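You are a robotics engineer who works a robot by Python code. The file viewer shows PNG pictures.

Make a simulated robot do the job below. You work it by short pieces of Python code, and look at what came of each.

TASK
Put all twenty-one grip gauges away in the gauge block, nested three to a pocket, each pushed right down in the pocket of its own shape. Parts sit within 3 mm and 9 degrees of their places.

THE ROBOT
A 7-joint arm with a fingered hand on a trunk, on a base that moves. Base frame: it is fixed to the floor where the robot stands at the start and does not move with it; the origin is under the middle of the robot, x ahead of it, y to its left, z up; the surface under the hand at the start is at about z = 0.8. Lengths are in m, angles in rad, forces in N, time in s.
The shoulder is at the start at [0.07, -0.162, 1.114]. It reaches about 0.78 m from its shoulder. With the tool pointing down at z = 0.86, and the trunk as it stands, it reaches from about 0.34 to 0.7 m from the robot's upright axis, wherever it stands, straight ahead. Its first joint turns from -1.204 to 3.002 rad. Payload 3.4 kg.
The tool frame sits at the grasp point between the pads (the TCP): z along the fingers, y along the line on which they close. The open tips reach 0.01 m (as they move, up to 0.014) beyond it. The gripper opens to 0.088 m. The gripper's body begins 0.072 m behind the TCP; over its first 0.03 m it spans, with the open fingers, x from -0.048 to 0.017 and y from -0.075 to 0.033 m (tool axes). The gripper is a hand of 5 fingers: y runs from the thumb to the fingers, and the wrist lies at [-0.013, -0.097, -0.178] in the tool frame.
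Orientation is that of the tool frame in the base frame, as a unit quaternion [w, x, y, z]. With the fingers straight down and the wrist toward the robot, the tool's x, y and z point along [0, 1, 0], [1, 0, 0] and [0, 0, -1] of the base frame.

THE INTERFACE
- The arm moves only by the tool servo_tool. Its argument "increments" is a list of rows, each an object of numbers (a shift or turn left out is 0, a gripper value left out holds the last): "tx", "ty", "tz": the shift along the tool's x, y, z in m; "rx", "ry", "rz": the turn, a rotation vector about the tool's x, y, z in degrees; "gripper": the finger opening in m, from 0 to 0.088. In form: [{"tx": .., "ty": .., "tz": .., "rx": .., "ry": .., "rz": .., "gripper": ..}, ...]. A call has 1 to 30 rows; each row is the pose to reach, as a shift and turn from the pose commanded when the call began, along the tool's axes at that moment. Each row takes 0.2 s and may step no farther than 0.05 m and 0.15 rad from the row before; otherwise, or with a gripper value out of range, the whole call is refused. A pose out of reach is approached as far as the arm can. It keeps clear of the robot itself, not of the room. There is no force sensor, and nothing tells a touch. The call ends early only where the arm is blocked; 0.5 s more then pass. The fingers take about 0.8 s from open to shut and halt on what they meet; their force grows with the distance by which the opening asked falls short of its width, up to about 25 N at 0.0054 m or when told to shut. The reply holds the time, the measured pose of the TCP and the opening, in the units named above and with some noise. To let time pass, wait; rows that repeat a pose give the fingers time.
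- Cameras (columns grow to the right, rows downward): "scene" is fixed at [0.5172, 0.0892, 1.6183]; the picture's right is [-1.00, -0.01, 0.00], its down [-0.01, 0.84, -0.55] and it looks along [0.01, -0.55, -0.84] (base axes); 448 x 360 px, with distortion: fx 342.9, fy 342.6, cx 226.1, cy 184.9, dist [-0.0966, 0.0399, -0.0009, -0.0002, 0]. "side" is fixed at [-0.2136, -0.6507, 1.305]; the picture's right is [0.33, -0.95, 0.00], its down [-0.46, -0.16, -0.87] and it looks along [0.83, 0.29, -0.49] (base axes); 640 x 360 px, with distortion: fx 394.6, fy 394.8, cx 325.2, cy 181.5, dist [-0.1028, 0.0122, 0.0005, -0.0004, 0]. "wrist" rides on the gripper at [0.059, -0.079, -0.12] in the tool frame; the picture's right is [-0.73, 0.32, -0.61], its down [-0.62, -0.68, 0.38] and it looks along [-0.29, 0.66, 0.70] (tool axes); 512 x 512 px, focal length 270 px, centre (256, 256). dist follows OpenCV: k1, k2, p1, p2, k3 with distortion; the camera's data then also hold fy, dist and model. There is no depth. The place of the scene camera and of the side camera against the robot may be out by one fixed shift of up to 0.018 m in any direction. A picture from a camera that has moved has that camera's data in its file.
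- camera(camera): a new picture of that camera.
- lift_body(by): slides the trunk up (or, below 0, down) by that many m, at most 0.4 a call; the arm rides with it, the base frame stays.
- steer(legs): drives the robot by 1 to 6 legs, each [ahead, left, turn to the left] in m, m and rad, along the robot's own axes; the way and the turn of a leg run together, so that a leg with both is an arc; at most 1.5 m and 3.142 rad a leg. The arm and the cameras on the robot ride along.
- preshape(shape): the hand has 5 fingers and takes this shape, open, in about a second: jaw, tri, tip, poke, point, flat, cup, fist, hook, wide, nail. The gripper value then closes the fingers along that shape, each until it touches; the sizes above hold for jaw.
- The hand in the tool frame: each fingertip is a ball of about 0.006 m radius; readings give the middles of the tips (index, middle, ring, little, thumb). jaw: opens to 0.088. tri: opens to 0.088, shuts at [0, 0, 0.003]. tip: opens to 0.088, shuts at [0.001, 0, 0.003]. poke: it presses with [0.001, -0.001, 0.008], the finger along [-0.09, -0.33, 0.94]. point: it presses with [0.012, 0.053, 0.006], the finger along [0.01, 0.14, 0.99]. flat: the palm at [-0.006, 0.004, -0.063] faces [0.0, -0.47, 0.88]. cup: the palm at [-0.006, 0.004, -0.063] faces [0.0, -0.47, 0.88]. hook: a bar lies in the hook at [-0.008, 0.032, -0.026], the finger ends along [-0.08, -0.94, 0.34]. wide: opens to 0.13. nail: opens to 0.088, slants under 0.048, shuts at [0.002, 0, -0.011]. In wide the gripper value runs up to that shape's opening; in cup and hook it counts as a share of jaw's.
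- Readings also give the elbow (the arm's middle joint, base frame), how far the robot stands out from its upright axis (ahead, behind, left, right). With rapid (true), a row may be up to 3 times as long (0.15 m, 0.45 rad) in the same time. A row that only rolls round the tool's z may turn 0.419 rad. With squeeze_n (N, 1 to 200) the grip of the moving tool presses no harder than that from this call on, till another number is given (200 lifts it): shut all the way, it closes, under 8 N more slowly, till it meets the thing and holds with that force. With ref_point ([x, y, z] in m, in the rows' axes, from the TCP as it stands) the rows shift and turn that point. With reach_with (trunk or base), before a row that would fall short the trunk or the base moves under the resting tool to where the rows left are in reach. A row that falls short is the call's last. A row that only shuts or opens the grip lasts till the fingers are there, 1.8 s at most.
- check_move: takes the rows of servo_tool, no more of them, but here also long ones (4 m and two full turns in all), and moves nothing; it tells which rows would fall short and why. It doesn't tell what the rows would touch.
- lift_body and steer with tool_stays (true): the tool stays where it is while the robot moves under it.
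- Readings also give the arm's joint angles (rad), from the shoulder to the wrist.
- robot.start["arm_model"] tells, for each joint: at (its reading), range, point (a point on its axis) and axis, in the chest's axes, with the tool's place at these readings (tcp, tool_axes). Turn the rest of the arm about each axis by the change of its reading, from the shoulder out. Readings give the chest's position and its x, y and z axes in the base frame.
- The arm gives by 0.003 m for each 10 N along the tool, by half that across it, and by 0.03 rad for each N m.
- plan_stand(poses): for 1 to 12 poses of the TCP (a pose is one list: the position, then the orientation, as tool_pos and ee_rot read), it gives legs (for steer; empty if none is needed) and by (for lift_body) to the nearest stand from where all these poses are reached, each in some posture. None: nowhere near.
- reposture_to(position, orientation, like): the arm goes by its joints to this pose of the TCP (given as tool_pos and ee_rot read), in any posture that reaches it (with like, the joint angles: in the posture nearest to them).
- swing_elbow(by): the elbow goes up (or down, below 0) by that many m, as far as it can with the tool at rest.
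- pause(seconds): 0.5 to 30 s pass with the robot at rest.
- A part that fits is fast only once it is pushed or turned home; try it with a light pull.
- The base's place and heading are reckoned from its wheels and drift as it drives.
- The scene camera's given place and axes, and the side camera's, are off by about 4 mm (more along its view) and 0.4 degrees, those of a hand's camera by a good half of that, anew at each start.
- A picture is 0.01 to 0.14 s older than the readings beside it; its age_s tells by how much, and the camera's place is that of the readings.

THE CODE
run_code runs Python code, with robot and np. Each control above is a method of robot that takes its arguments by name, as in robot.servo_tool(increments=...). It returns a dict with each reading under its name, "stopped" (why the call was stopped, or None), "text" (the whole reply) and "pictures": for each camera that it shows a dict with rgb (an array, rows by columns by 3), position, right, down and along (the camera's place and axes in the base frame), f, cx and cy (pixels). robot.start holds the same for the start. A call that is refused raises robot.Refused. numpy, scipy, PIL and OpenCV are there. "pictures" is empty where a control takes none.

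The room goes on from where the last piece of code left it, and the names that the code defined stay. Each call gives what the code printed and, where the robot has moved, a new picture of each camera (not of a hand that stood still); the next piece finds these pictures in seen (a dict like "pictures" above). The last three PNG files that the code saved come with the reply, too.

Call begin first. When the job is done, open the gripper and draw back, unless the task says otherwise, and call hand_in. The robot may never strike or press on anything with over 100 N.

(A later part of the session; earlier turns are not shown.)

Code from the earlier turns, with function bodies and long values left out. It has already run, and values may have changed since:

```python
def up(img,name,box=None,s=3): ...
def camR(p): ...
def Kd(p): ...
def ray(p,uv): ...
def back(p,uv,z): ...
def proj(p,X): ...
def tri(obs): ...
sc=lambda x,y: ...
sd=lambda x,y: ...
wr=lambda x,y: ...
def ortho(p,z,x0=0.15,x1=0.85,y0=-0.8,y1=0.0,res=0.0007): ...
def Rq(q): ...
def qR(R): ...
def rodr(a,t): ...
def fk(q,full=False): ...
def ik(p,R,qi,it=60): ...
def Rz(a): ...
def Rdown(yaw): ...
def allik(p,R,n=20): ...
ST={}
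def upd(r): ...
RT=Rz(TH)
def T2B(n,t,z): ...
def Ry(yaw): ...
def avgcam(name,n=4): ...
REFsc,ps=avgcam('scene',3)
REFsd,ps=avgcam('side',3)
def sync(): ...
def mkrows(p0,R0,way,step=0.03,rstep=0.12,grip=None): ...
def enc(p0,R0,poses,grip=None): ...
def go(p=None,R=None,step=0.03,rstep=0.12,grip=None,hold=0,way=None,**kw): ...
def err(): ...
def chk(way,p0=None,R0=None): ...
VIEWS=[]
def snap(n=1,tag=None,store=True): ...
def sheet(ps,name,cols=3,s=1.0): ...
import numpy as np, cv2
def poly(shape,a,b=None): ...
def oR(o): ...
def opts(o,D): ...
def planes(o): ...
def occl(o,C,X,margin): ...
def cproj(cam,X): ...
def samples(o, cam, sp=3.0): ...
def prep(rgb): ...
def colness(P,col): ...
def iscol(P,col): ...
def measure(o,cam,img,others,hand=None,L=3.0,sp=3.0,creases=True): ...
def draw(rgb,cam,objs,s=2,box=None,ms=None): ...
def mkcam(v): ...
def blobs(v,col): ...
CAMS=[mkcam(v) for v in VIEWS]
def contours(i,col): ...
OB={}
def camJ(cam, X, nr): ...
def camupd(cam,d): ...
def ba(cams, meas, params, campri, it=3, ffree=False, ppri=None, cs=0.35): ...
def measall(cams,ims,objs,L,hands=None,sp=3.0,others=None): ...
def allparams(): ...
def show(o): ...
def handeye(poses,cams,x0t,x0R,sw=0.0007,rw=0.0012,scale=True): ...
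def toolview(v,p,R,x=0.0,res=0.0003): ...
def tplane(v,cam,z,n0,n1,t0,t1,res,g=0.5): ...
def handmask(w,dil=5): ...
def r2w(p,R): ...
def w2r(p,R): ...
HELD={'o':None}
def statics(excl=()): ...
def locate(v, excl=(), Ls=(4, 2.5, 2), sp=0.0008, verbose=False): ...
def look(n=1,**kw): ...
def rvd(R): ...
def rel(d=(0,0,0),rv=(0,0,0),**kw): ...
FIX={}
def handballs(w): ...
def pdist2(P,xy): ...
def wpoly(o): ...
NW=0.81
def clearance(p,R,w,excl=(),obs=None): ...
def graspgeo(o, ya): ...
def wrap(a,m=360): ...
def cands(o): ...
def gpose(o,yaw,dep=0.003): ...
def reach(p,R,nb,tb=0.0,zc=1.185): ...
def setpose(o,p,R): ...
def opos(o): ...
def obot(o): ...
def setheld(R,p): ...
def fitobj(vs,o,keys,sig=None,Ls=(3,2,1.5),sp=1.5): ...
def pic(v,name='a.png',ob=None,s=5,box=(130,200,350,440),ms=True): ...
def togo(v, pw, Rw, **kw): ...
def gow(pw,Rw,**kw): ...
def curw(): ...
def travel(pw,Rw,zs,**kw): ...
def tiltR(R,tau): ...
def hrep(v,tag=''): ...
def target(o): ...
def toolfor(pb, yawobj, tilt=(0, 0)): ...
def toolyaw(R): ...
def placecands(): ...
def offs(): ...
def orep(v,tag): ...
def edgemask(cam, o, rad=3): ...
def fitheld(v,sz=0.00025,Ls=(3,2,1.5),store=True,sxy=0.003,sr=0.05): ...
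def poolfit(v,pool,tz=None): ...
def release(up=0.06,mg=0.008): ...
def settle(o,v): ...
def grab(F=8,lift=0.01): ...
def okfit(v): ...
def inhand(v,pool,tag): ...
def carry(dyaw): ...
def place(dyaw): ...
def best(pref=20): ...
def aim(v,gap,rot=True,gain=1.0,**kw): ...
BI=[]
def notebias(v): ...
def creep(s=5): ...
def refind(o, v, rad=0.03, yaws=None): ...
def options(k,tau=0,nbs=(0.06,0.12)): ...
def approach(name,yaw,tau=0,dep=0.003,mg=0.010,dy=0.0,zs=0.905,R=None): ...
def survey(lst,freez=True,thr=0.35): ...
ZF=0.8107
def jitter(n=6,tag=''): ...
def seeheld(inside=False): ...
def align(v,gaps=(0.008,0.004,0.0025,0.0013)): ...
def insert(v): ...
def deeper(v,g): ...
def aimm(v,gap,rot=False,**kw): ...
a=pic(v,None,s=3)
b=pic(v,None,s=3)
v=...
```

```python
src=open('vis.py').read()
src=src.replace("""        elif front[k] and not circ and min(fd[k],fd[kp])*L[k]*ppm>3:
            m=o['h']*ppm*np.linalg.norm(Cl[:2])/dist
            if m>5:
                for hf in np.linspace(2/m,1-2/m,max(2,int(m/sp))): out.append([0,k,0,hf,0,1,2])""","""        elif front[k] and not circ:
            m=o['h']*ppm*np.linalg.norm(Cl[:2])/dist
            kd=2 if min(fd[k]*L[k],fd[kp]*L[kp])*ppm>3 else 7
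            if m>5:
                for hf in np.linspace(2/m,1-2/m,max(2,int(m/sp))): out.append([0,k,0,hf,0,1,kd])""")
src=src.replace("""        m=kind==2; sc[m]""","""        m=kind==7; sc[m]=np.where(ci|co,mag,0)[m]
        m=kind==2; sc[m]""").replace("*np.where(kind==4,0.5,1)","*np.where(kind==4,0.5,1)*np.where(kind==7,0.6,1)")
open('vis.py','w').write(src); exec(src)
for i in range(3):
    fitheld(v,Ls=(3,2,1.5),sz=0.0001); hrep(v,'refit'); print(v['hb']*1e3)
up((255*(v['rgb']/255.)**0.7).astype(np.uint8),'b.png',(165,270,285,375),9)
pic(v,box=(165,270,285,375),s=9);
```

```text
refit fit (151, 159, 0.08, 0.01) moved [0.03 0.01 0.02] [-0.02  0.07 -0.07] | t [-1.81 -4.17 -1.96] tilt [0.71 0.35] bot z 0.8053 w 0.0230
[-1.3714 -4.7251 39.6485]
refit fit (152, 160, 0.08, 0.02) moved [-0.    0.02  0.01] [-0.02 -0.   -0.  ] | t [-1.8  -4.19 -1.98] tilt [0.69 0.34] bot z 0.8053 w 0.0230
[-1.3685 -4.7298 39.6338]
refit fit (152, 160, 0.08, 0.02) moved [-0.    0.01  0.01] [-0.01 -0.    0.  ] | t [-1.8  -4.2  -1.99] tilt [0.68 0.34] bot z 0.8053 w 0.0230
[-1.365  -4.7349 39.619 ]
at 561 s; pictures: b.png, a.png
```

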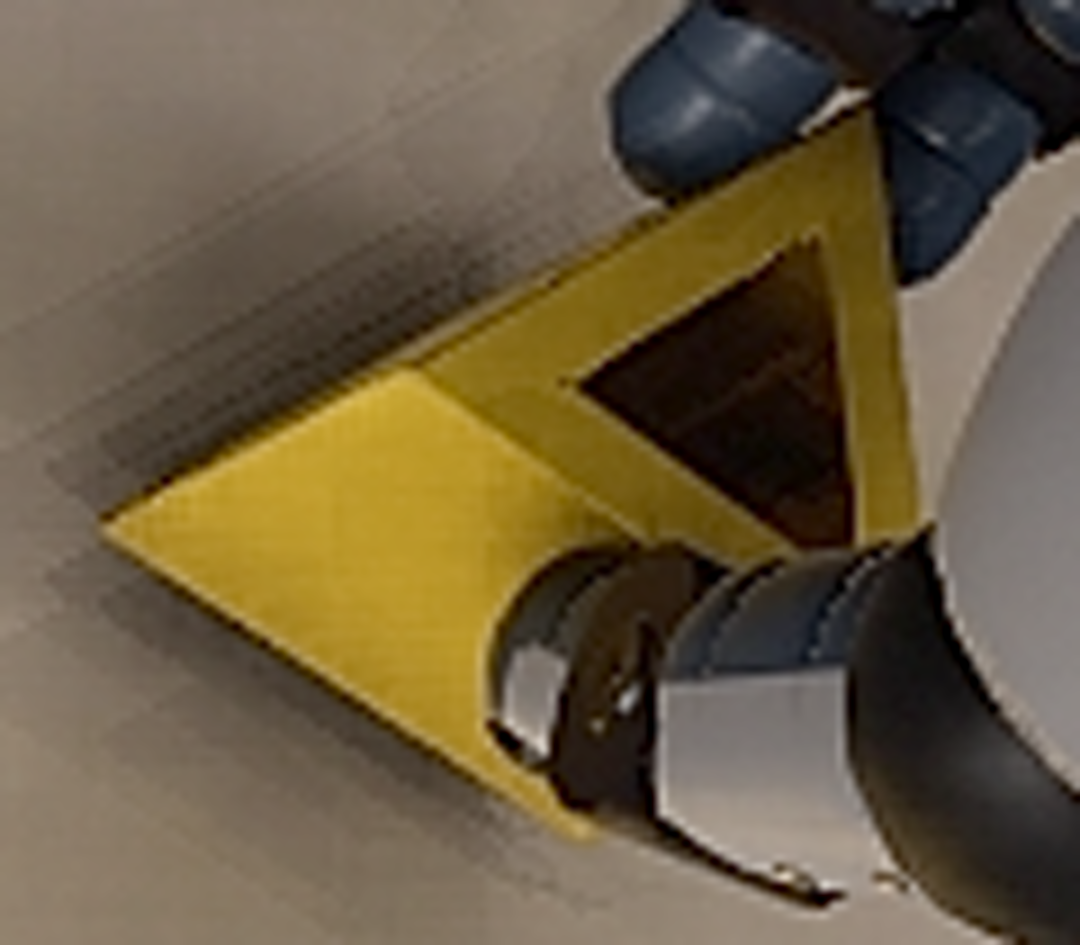

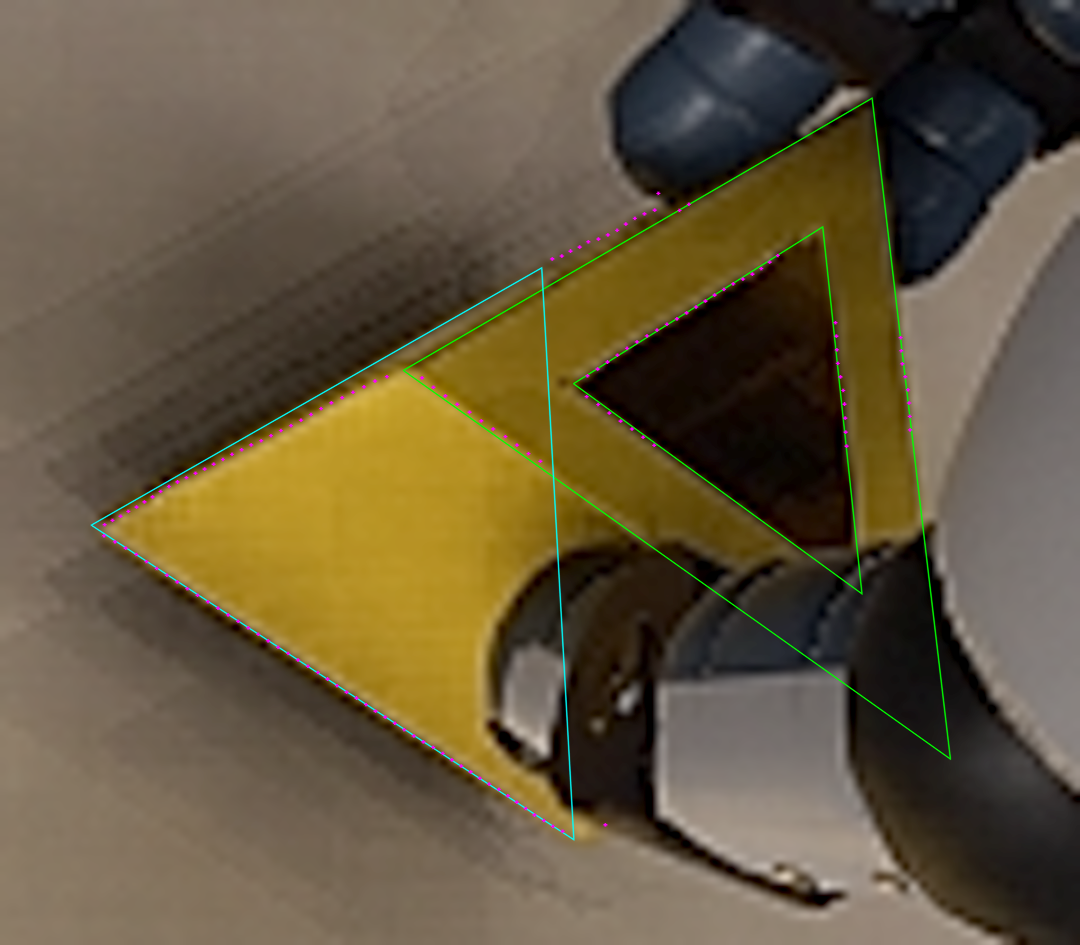

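```python
HELD['tz']=-0.0017; v=place(0); print(ST['q'],ST['r']['elbow'])
```

```text
high (98, 98, 0.07, 0.0) bot [-1.64 -4.96 39.53] [-0.71  0.07  0.08] [-0.6 -1.  -0.6]
target (213, 213, 0.08, 0.09) [-0.0084 -0.1424  0.    ]
mid (95, 98, 0.08, 0.01) bot [-1.67 -4.98 39.39] [-0.04 -0.01  0.1 ] [-0.  -0.1  0.1]
low (93, 99, 0.08, 0.01) bot [-1.71 -4.97 39.4 ] [-0.02 -0.01  0.09] [-0.1 -0.1  0.1]
pooled ((286, np.float64(0.08428178445928519), np.float64(0.01048951048951049)), array([-1.7975, -4.8456, 39.7608])) [-1.44 -4.55 -1.85]
[[0.9, 0.3, 9.1], [-0.2, -0.4, 4.0], [0.5, 0.3, 3.4], [-0.7, -0.0, 1.8], [-0.1, -0.3, 2.0]]
aligned off [-0.11 -0.26  2.01] yaw 0.19 tilt [ 0.25 -0.41] fit (62, 63, 0.15, 0.0) inhand [0.04 0.02 0.01] [ 0.2 -0.4  0.1] loc 501 0.24
in off [ 0.08 -0.01 -0.32] yaw 0.25 tilt [ 0.25 -0.42] fit (59, 59, 0.08, 0.0) inhand [0.2  0.18 0.05] [ 0.2  0.2 -0.4] loc 499 0.23
in off [-0.03  0.31 -3.55] yaw 0.40 tilt [ 0.23 -0.36] fit (57, 58, 0.08, 0.0) inhand [0.21 0.17 0.05] [ 0.   0.2 -0.5] loc 477 0.25
in off [  0.29  -0.1  -13.36] yaw 0.47 tilt [ 0.21 -0.36] fit (56, 56, 0.06, 0.0) inhand [0.22 0.18 0.05] [-0.   0.2 -0.5] loc 450 0.25
in off [  0.35  -1.17 -21.68] yaw 0.52 tilt [ 0.2  -0.36] fit (68, 68, 0.12, 0.0) inhand [0.12 0.15 0.1 ] [ 0.3  0.1 -1.2] loc 428 0.26
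in off [  0.64  -0.73 -25.18] yaw 0.65 tilt [ 0.21 -0.4 ] fit (65, 65, 0.13, 0.0) inhand [0.15 0.15 0.06] [ 0.2  0.2 -1. ] loc 415 0.27
press off [  0.16   0.03 -27.71] yaw 0.62 tilt [ 0.17 -0.37] fit (55, 55, 0.06, 0.0) inhand [0.19 0.16 0.04] [ 0.   0.2 -0.5] loc 406 0.26
  floor at -27.48
seated Ytri (136, 136, 0.1, 0.0) off [-0.37 -0.36 14.82] bottom 0.8114 yaw 1.05
  at floor: off pocket [-0.16 -0.59] (135, 135, 0.1, 0.0)
[ 1.74   0.37  -2.126  1.559  1.684 -0.435  0.115] [0.3071, -0.3841, 1.2054]
at 587 s; pictures: scene, wrist, side, a.png
```

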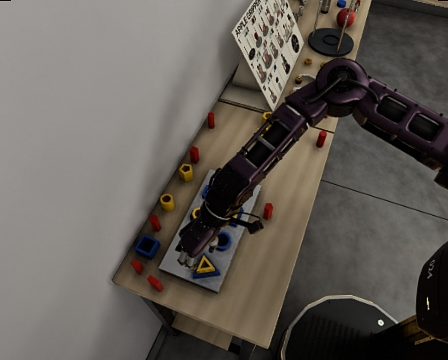

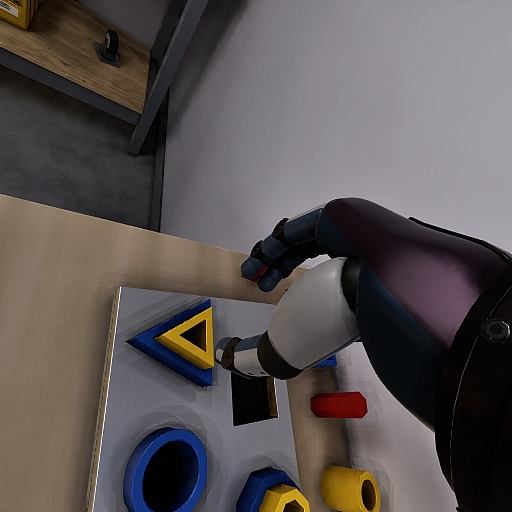

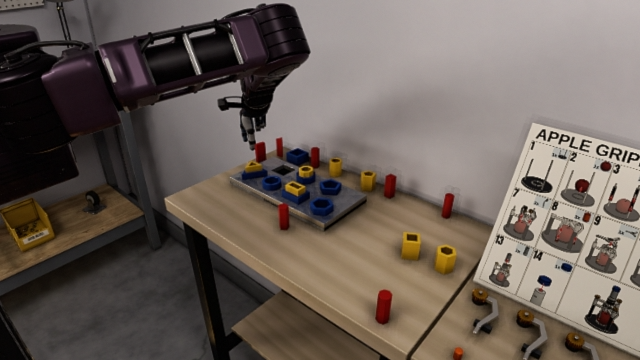

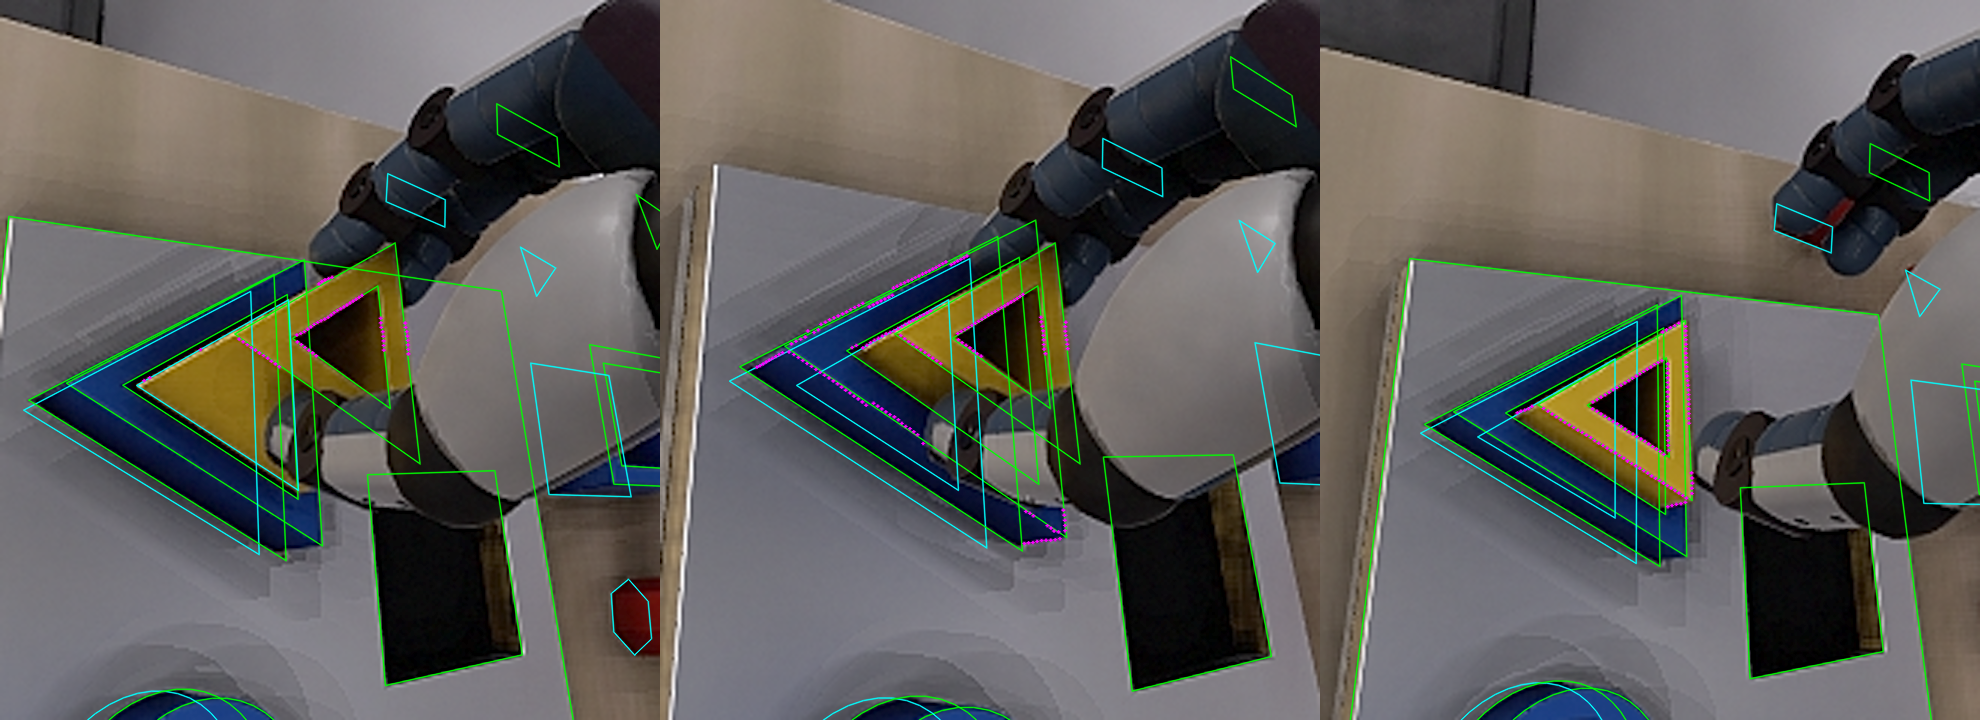

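```python
up(REFsc['rgb'],'a.png',(200,0,340,140),7); up(REFsd['rgb'],'b.png',(440,100,640,360),4); up(VIEWS[9]['rgb'],'c.png',(200,60,512,380),3)
```

```text
at 587 s; pictures: a.png, b.png, c.png
```

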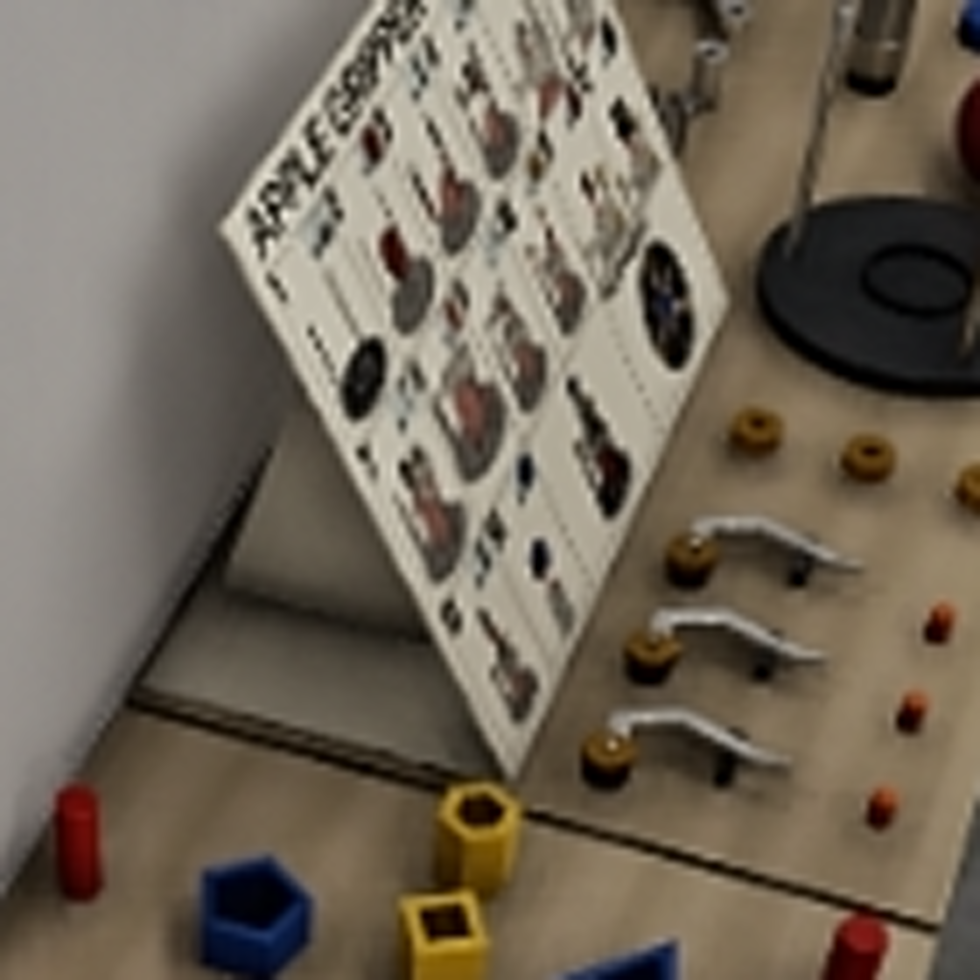

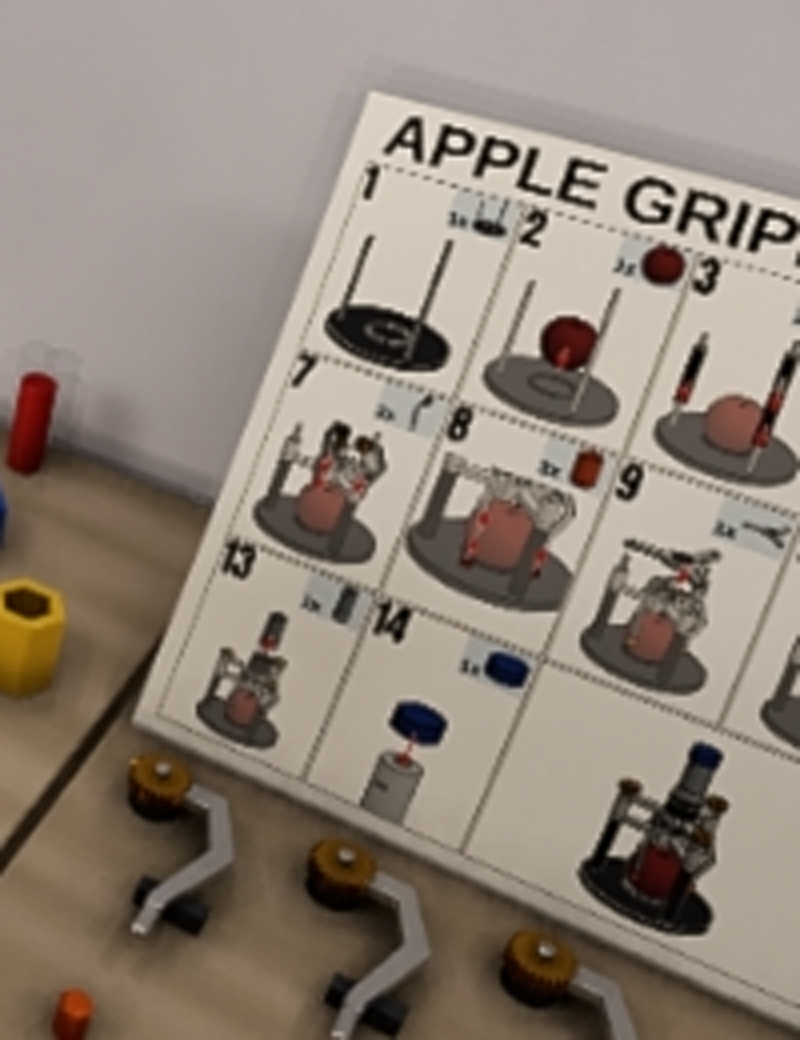

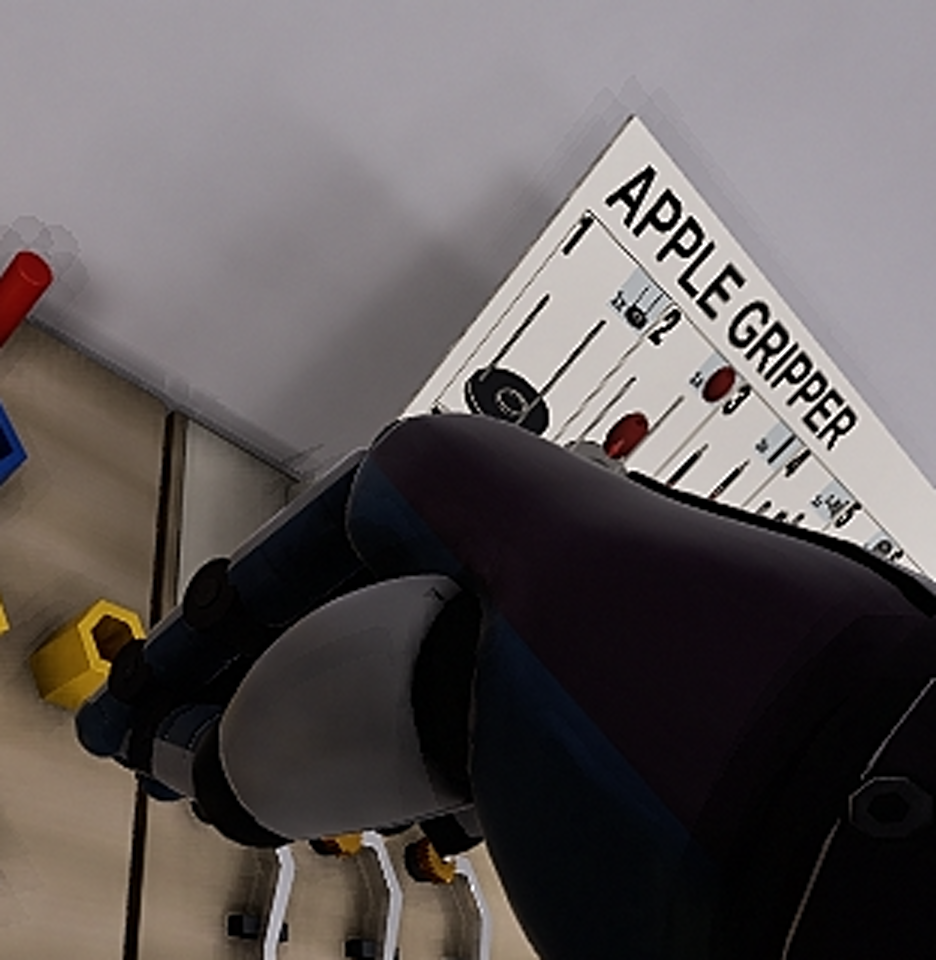

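```python
def asv(cam):
    d=dict(position=cam['C'],right=cam['R'][:,0],down=cam['R'][:,1],along=cam['R'][:,2],f=cam['f'],fy=cam['f']*cam.get('asp',1),cx=cam['cx'],cy=cam['cy'])
    if 'd' in cam:d['dist']=cam['d']
    return d
u=lambda x,y,x0,y0,s:np.array([x0+(x+.5)/s-.5,y0+(y+.5)/s-.5])
X,r_=tri([(asv(FIX['scene']),u(222,228,200,0,7)),(asv(FIX['side']),u(371,92,440,100,4)),(asv(CAMS[9]),u(634,116,200,60,3))]); PT=RT.T@X; print(PT,r_)
X,r_=tri([(asv(FIX['scene']),u(516,775,200,0,7)),(asv(FIX['side']),u(135,716,440,100,4))]); PB=RT.T@X; print(PB,r_)
def posterd(Xt):
    # distance to the wedge behind the poster's face
    d=PT[[0,2]]-PB[[0,2]]; nn=np.array([-d[1],d[0]])/np.linalg.norm(d)
    df=(Xt[:,[0,2]]-PB[[0,2]])@nn; dt=Xt[:,1]-max(PT[1],PB[1]); dz=Xt[:,2]-PT[2]
    return np.hypot(np.maximum(np.maximum(df,dz),0),np.maximum(dt,0))
def clearance(p,R,w,excl=(),obs=None):
    B=handballs(w); X=p+B[:,:3]@R.T; r=B[:,3]; res={}
    Xt=X@RT
    res['wall']=(NW-Xt[:,0]-r).min()
    res['poster']=(posterd(Xt)-r).min()
    for o in (obs if obs is not None else OB.values()):
        if o['col']=='P' or any(o is e for e in excl) or o is HELD['o']: continue
        if o['col']!='K' and np.hypot(o['x']-p[0],o['y']-p[1])>0.13: continue
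        dh=np.maximum(pdist2(wpoly(o),X[:,:2]),0); dv=np.maximum(X[:,2]-o['z'],0)
        res[o['name']]=(np.hypot(dh,dv)-r).min()
    k=min(res,key=res.get); return res[k],k
for k in('Yhex','Ysq'): options(k)
for tau in (0,10,15):
    print('tau',tau)
    for k in ('Bsq','Ypent','Ycirc','Rsq','Rhex','Rcirc','Rtri'): options(k,tau,(0.06,0.11))
```

```text
[ 0.7518 -0.5553  1.0647] [array([ 0.0727, -0.4535]), array([-0.2859,  0.1321]), array([-0.8262,  0.2952])]
[ 0.5996 -0.5562  0.8101] [array([0.0316, 0.0738]), array([ 0.1202, -0.0867])]
Yhex | -61.2F w33 c9  ab | -1.2F w33 c19  ab | 58.8F w33 c15  --
Ysq | -60.3F w32 c8 Yhex ab | 29.7F w32 c36  ab
tau 0
Bsq | -93.4F w45 c-36 wall  | -3.4F w45 c-5 wall  | 86.6F w45 c-5 Rtri 
Ypent | -79.4F w36 c-17 wall  | -43.4V w32 c4 wall -b | -7.4F w36 c-4 wall  | 28.6V w32 c-2 wall -b | 64.6F w36 c-2 wall -- | 100.6V w32 c-28 wall 
Ycirc | -90.0F w32 c-40 wall  | -75.0F w32 c-16 wall  | -60.0F w32 c9  -b | -45.0F w32 c-1 wall -b | -30.0F w32 c-7 wall  | -15.0F w32 c-10 wall  | 0.0F w32 c-10 wall  | 15.0F w32 c-10 wall  | 30.0F w32 c-7 wall  | 45.0F w32 c-8 wall  | 60.0F w32 c-9 wall  | 75.0F w32 c-7 wall  | 90.0F w32 c-17 wall 
Rsq | -99.9F w19 c-50 wall  | -9.9F w19 c-4 wall ab | 80.1F w19 c-3 wall --
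Rhex | -73.1F w20 c-12 wall  | -13.1F w20 c-5 wall  | 46.9F w20 c-7 wall  | 106.9F w20 c-43 wall 
Rcirc | -90.0F w18 c-45 wall  | -75.0F w18 c-21 wall  | -60.0F w18 c5 wall -- | -45.0F w18 c-2 wall -b | -30.0F w18 c-8 wall  | -15.0F w18 c-11 wall  | 0.0F w18 c-10 wall  | 15.0F w18 c-11 wall  | 30.0F w18 c-9 wall  | 45.0F w18 c-13 wall  | 60.0F w18 c-14 wall  | 75.0F w18 c-15 poster  | 90.0F w18 c-22 wall 
Rtri | -108.3V w12 c-47 wall  | -48.3F w18 c21  -- | 11.7V w12 c11  -b | 71.7F w18 c8  --
tau 10
Bsq | -93.4F w45 c-13 wall  | -3.4F w45 c0 wall ab | 86.6F w45 c-7 Rtri 
Ypent | -79.4F w36 c-1 Rsq -b | -43.4V w32 c9  ab | -7.4F w36 c1 wall ab | 28.6V w32 c3 wall ab | 64.6F w36 c10  -b | 100.6V w32 c3 wall --
Ycirc | -90.0F w32 c-17 wall  | -75.0F w32 c6 wall -b | -60.0F w32 c14  -b | -45.0F w32 c5 wall ab | -30.0F w32 c-2 wall ab | -15.0F w32 c-5 wall  | 0.0F w32 c-5 wall  | 15.0F w32 c-5 wall  | 30.0F w32 c-2 wall ab | 45.0F w32 c5 wall ab | 60.0F w32 c3 wall -b | 75.0F w32 c5 wall -b | 90.0F w32 c8 Rhex --
Rsq | -99.9F w19 c-27 wall  | -9.9F w19 c2 wall ab | 80.1F w19 c9  --
Rhex | -73.1F w20 c11  -- | -13.1F w20 c-0 wall ab | 46.9F w20 c5 wall ab | 106.9F w20 c-12 wall 
Rcirc | -90.0F w18 c-22 wall  | -75.0F w18 c1 wall -b | -60.0F w18 c11  -b | -45.0F w18 c3 wall -b | -30.0F w18 c-3 wall -b | -15.0F w18 c-5 wall  | 0.0F w18 c-5 wall  | 15.0F w18 c-5 wall  | 30.0F w18 c-3 wall -- | 45.0F w18 c-1 wall -- | 60.0F w18 c-3 poster -- | 75.0F w18 c-15 poster  | 90.0F w18 c-15 poster 
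Rtri | -108.3V w12 c-24 wall  | -48.3F w18 c19  -- | 11.7V w12 c17  ab | 71.7F w18 c21  -b
tau 15
Bsq | -93.4F w45 c-5 Rhex  | -3.4F w45 c4 wall ab | 86.6F w45 c-7 Rtri 
Ypent | -79.4F w36 c-1 Rsq -b | -43.4V w32 c12  ab | -7.4F w36 c5 wall ab | 28.6V w32 c6 wall ab | 64.6F w36 c14  -b | 100.6V w32 c14  --
Ycirc | -90.0F w32 c-5 wall  | -75.0F w32 c18  -b | -60.0F w32 c15  -b | -45.0F w32 c8 wall ab | -30.0F w32 c2 wall ab | -15.0F w32 c-2 wall ab | 0.0F w32 c-1 wall ab | 15.0F w32 c-2 wall ab | 30.0F w32 c2 wall ab | 45.0F w32 c8 wall ab | 60.0F w32 c7 wall -b | 75.0F w32 c7 Rhex -b | 90.0F w32 c8 Rhex --
Rsq | -99.9F w19 c-15 wall  | -9.9F w19 c5 wall ab | 80.1F w19 c10  --
Rhex | -73.1F w20 c17  -b | -13.1F w20 c3 wall ab | 46.9F w20 c9  ab | 106.9F w20 c4 wall --
Rcirc | -90.0F w18 c-11 wall  | -75.0F w18 c12  -b | -60.0F w18 c13  -b | -45.0F w18 c6 wall -b | -30.0F w18 c1 wall -b | -15.0F w18 c-2 wall -b | 0.0F w18 c-2 wall -b | 15.0F w18 c-2 wall -- | 30.0F w18 c1 wall -- | 45.0F w18 c3 wall -- | 60.0F w18 c2 poster -- | 75.0F w18 c-13 poster  | 90.0F w18 c-15 poster 
Rtri | -108.3V w12 c-12 wall  | -48.3F w18 c18  -- | 11.7V w12 c20  ab | 71.7F w18 c22  -b
at 587 s; pictures: none, as the robot has not moved
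```

```python
travel(T2B(0.58,-0.40,0.91),Ry(0),0.91)
v=approach('Yhex',-1.2,dep=0.002); v=grab(F=6,lift=0.008); rel(RT@np.array([0,0.012,0.01])); v=creep(1); v=place(best(20)); print(ST['q'],ST['r']['elbow'])
```

```text
Yhex width 33.0 clear 18.8 poster
loc 256 0.15 [-0.3 -0.1  0.3] part (218, 218, 0.13, 0.0) [ 0.11 -0.12  0.  ] 0.05
[[-0.9, 1.2, 29.0], [-0.1, 0.4, 17.7], [-0.1, 1.4, 1.6], [0.5, 0.4, 0.4], [0.5, 0.3, 0.5]]
closed 0.0305 [[0.0064, 0.0197, 0.0024], [-0.0069, 0.02, 0.0032], [0.0002, -0.022, 0.0021]]
closed fit (175, 178, 0.11, 0.0) moved [-0.59  0.21  0.01] [-0.48 -0.34  0.51] | t [-0.32 -0.66 -2.01] tilt [-0.48 -0.34] bot z 0.8004 w 0.0292
lifted fit (174, 177, 0.1, 0.01) moved [-0.01  0.15  0.07] [ 0.06 -0.23 -0.2 ] | t [-0.19 -0.72 -2.08] tilt [-0.4  -0.62] bot z 0.8069 w 0.0290
wait fit (176, 177, 0.1, 0.01) moved [0.   0.01 0.04] [0.   0.03 0.06] | t [-0.17 -0.72 -2.12] tilt [-0.32 -0.59] bot z 0.8178 w 0.0290
[(-90.3, 240, 24, 'Brect'), (-30.3, 300, 36, 'Brect'), (29.7, 0, 20, 'Bpent'), (89.7, 60, 11, 'Yrect')]
high (144, 145, 0.18, 0.18) bot [ 0.47 -0.34 39.39] [-0.01  0.62  0.11] [ 0.4  0.1 -0.8]
target (146, 148, 0.1, 0.02) [-0.1471  0.1218  0.    ]
mid (154, 154, 0.16, 0.18) bot [ 0.24 -0.66 39.28] [-0.04 -0.16  0.1 ] [-0.2  0.3  0.2]
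low (162, 162, 0.15, 0.22) bot [-1.74 -1.18 39.3 ] [ 0.11 -0.61  0.05] [-2.4  0.8  1.2]
pooled ((460, np.float64(0.5737804079244118), np.float64(0.30217391304347824)), array([ 0.2015, -0.5142, 39.5402])) [ 0.15 -0.57 -2.08]
[[0.7, -1.0, 8.9], [0.1, 0.5, 3.4], [-0.6, 0.1, 2.1], [0.2, 0.1, 1.1]]
aligned off [0.18 0.07 1.1 ] yaw -0.08 tilt [-0.19  0.15] fit (123, 123, 0.18, 0.24) inhand [-0.09 -0.02  0.01] [-1.1  0.4  1.4] loc 1198 0.18
in off [-0.26  0.62 -1.16] yaw -0.06 tilt [-0.19  0.15] fit (105, 105, 0.17, 0.22) inhand [-0.13  0.09  0.2 ] [-0.1  0.1  0.1] loc 1208 0.19
in off [-0.66  0.95 -4.58] yaw -0.05 tilt [-0.2   0.14] fit (105, 105, 0.19, 0.24) inhand [-0.19  0.08  0.26] [-0.4  0.   0.2] loc 1203 0.19
in off [ -0.2    0.53 -13.81] yaw -0.02 tilt [-0.21  0.14] fit (90, 90, 0.19, 0.19) inhand [0.18 0.28 0.11] [-0.2  0.2 -1.2] loc 1175 0.20
in off [ -0.26  -0.06 -22.36] yaw 0.02 tilt [-0.23  0.11] fit (72, 72, 0.13, 0.26) inhand [-0.16  0.08  0.01] [ 0.1 -0.  -0.6] loc 1147 0.20
in off [ -0.57   0.39 -25.87] yaw 0.08 tilt [-0.23  0.12] fit (65, 65, 0.1, 0.29) inhand [-0.03 -0.67  0.13] [0.3 0.2 0.9] loc 1135 0.20
press off [ -0.44   0.19 -28.1 ] yaw 0.13 tilt [-0.22  0.01] fit (71, 71, 0.13, 0.27) inhand [ 0.2  -0.23  0.29] [0.1 0.1 0.1] loc 1137 0.20
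  floor at -27.48
seated Yhex (148, 148, 0.07, 0.0) off [-0.84  0.37 14.25] bottom 0.8108 yaw 0.34
  at floor: off pocket [-1.25  0.5 ] (148, 148, 0.07, 0.0)
[ 1.504  1.072 -1.796  1.81   1.241 -0.679  0.389] [0.13, -0.4985, 1.1618]
at 629 s; pictures: scene, wrist, side, a.png
```

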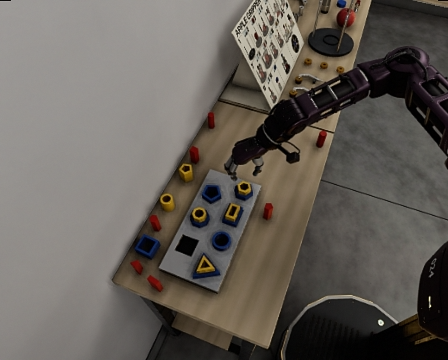

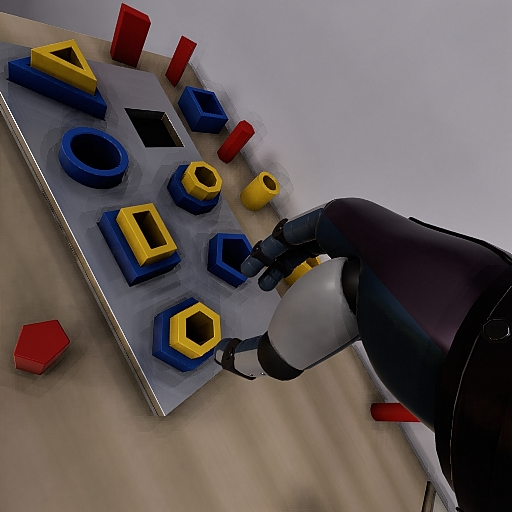

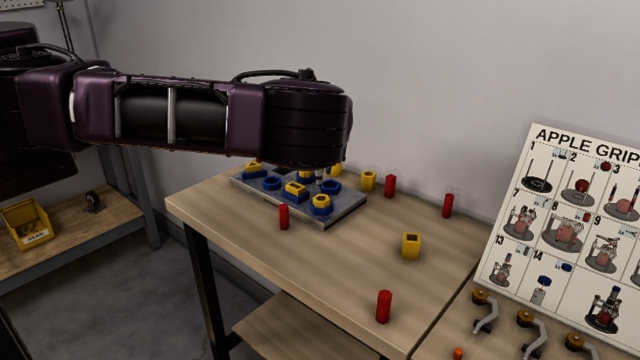

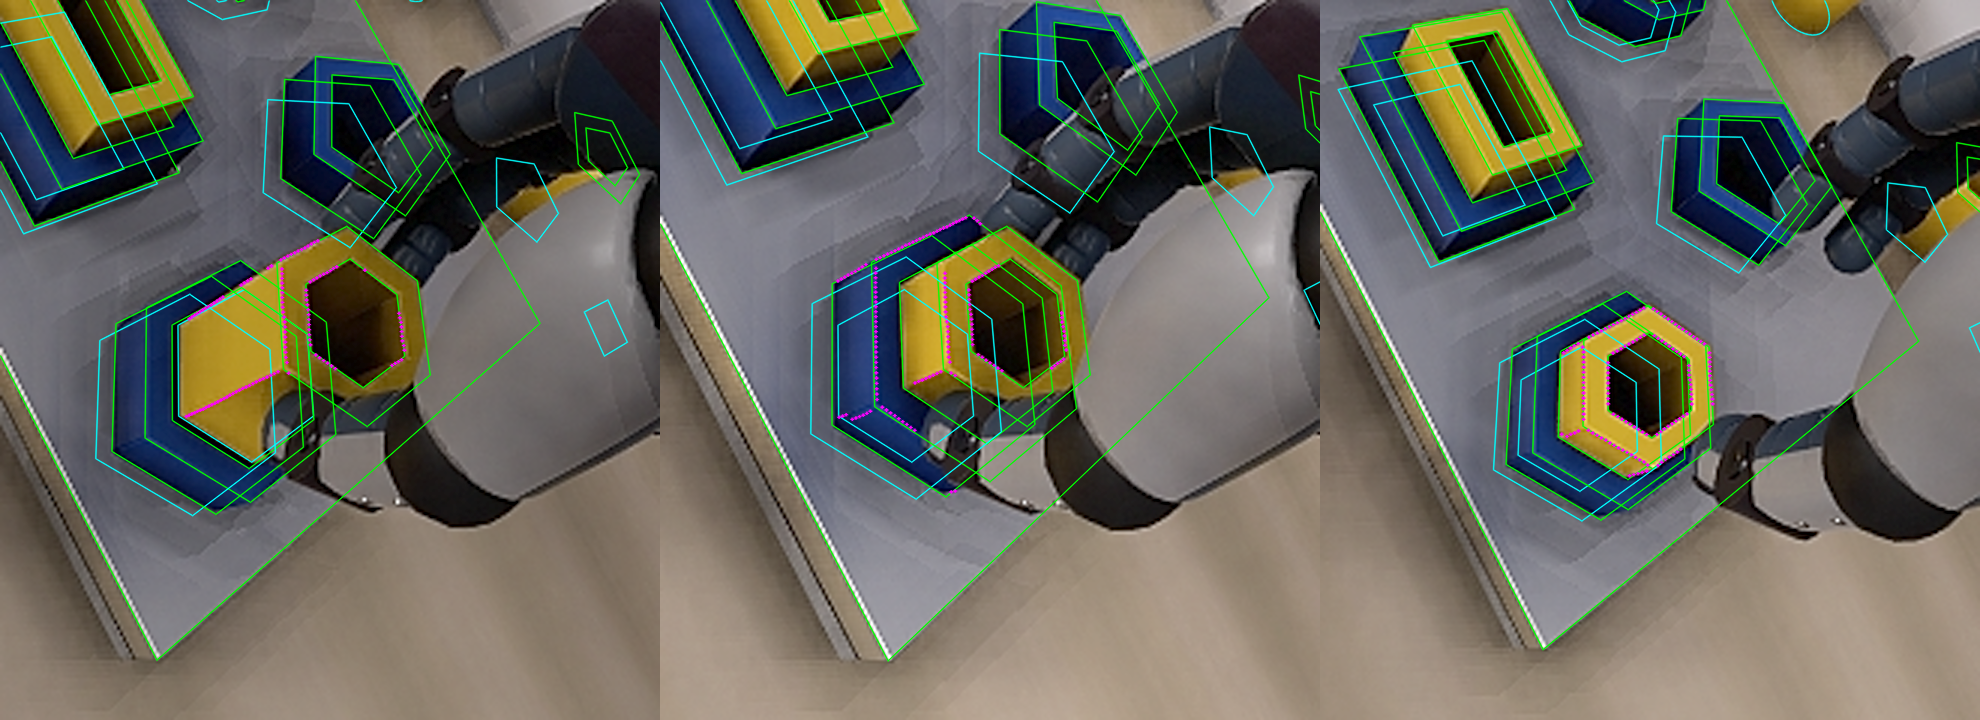

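```python
travel(T2B(0.55,-0.14,0.95),Ry(10),0.93,grip=0.02)
v=look(verbose=True)
r=upd(robot.steer(legs=[[0.055,0,0]])); sync(); print(r['robot x, y, heading'],r['stands out'])
def register(lst):
    A=[]
    for n,t,z,y in lst:
        travel(T2B(n,t,z),Ry(y),0.92)
        v=locate(snap(store=False),Ls=(8,6,4,2.5,2),sp=0.005); 
        A.append((v['wp']-v['dC'],v['wp'],rvd(v['wR']@(ST['G'][0]@v['tR']).T))); print(v['st'],v['dC']*1e3,A[-1][2])
    yaw=np.mean([a[2][2] for a in A]); Rg=Rz(yaw); tg=np.mean([a[1]-Rg@a[0] for a in A],0)
    ST['G']=(Rg@ST['G'][0],Rg@ST['G'][1]+tg); print(yaw,ST['G'][1])
register([(0.6,-0.14,0.94,10),(0.64,-0.05,0.93,20),(0.64,-0.1,0.93,-15)])
v=look(verbose=True); pic(v,box=(0,0,512,512),s=2)
```

```text
loc (1125, np.float64(0.12489011822360682), np.float64(0.021333333333333333)) dC [ 0.5287 -0.2699  0.6223]
[0.1043, -0.0376, -0.364] [0.543, 0.261, 0.261, 0.461]
(1134, np.float64(0.14237004467158904), np.float64(0.027336860670194002)) [0.3413 1.3326 0.2516] [-0.1959  0.1501 -0.0747]
(1130, np.float64(0.1478174314513782), np.float64(0.01415929203539823)) [ 0.2801 -0.3782  0.5338] [-0.0653  0.0513 -0.1037]
(1073, np.float64(0.15923158093988127), np.float64(0.04287045666356011)) [ 1.1094 -0.2969  0.6006] [-0.0275  0.1407 -0.0709]
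-0.08311263922009521 [0.001  0.001  0.0005]
loc (1074, np.float64(0.16392937997344673), np.float64(0.04748603351955307)) dC [ 0.3601 -0.53    0.168 ]
at 638 s; pictures: scene, wrist, side, a.png
```

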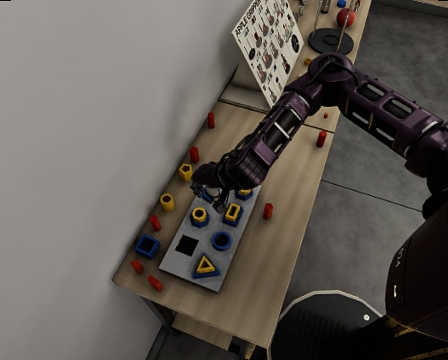

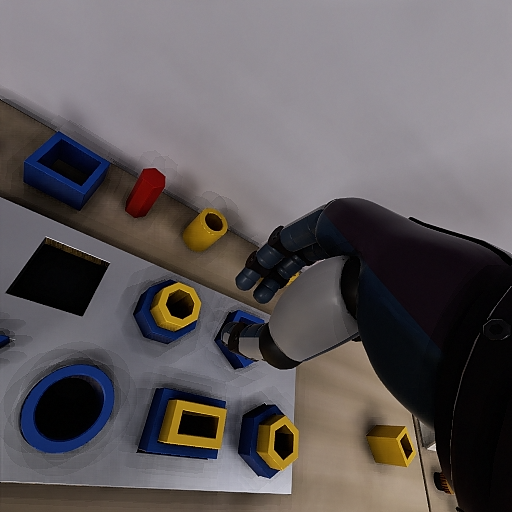

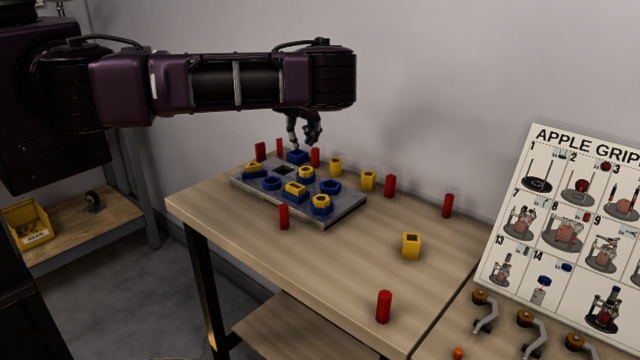

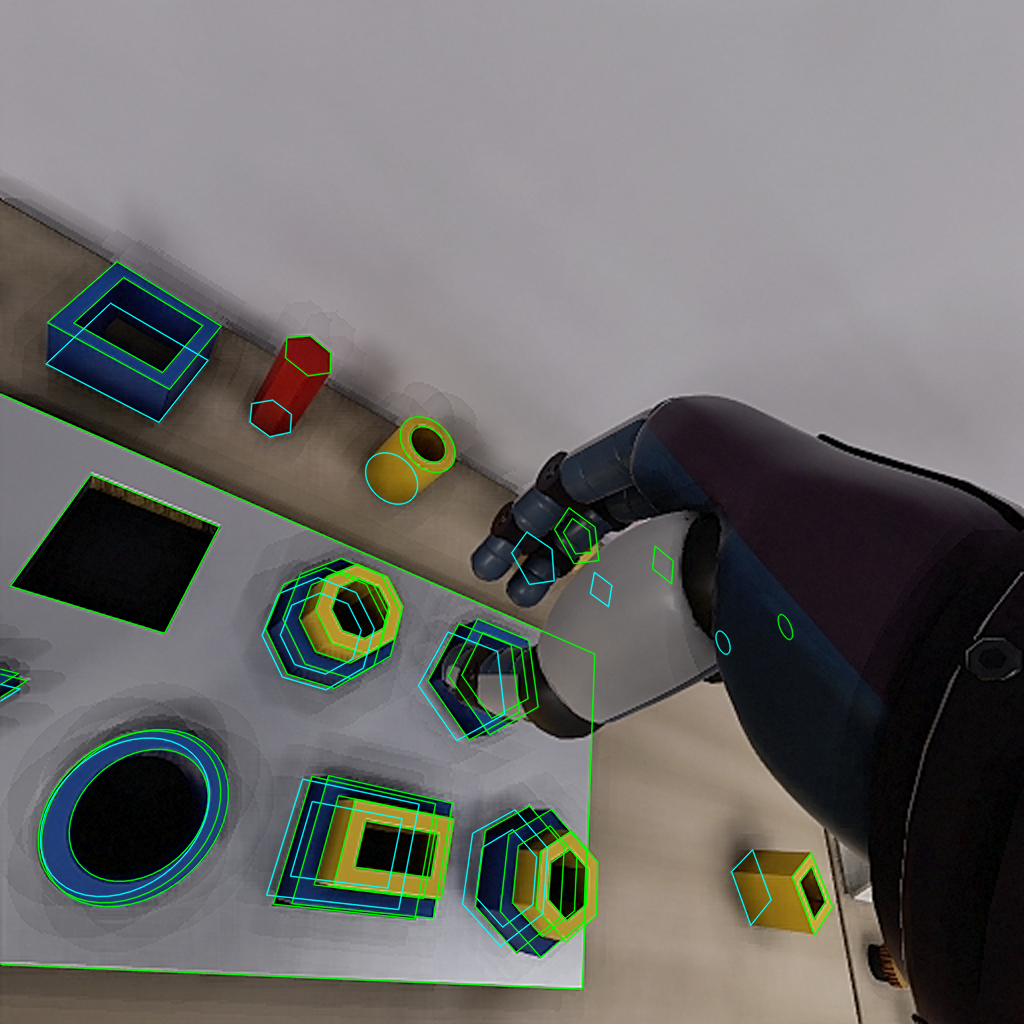

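```python
print(clearance(*[tiltR(x,5) if i==1 else x for i,x in enumerate(gpose(OB['Ycirc'],-57,0.002))],[OB['Ycirc']]))
travel(T2B(0.70,-0.10,0.91),tiltR(Ry(-57),5),0.91)
v=approach('Ycirc',-57,tau=5,dep=0.002,mg=0.008); print(ST['q']); pic(v)
```

```text
(np.float64(0.010541714776296403), 'wall')
Ycirc width 31.9 clear 9.0 wall
loc 413 0.23 [-0.2 -1.  -0.1] part (117, 133, 0.23, 0.05) [0.3  0.08 0.  ] 0.00
[[-0.2, -0.8, 29.7], [-0.6, 0.7, 16.9], [-0.6, -0.3, -0.9], [-0.0, -0.4, 0.3]]
[ 1.464  0.068 -2.178  0.848  1.169 -1.213  2.075]
at 647 s; pictures: scene, wrist, side, a.png
```

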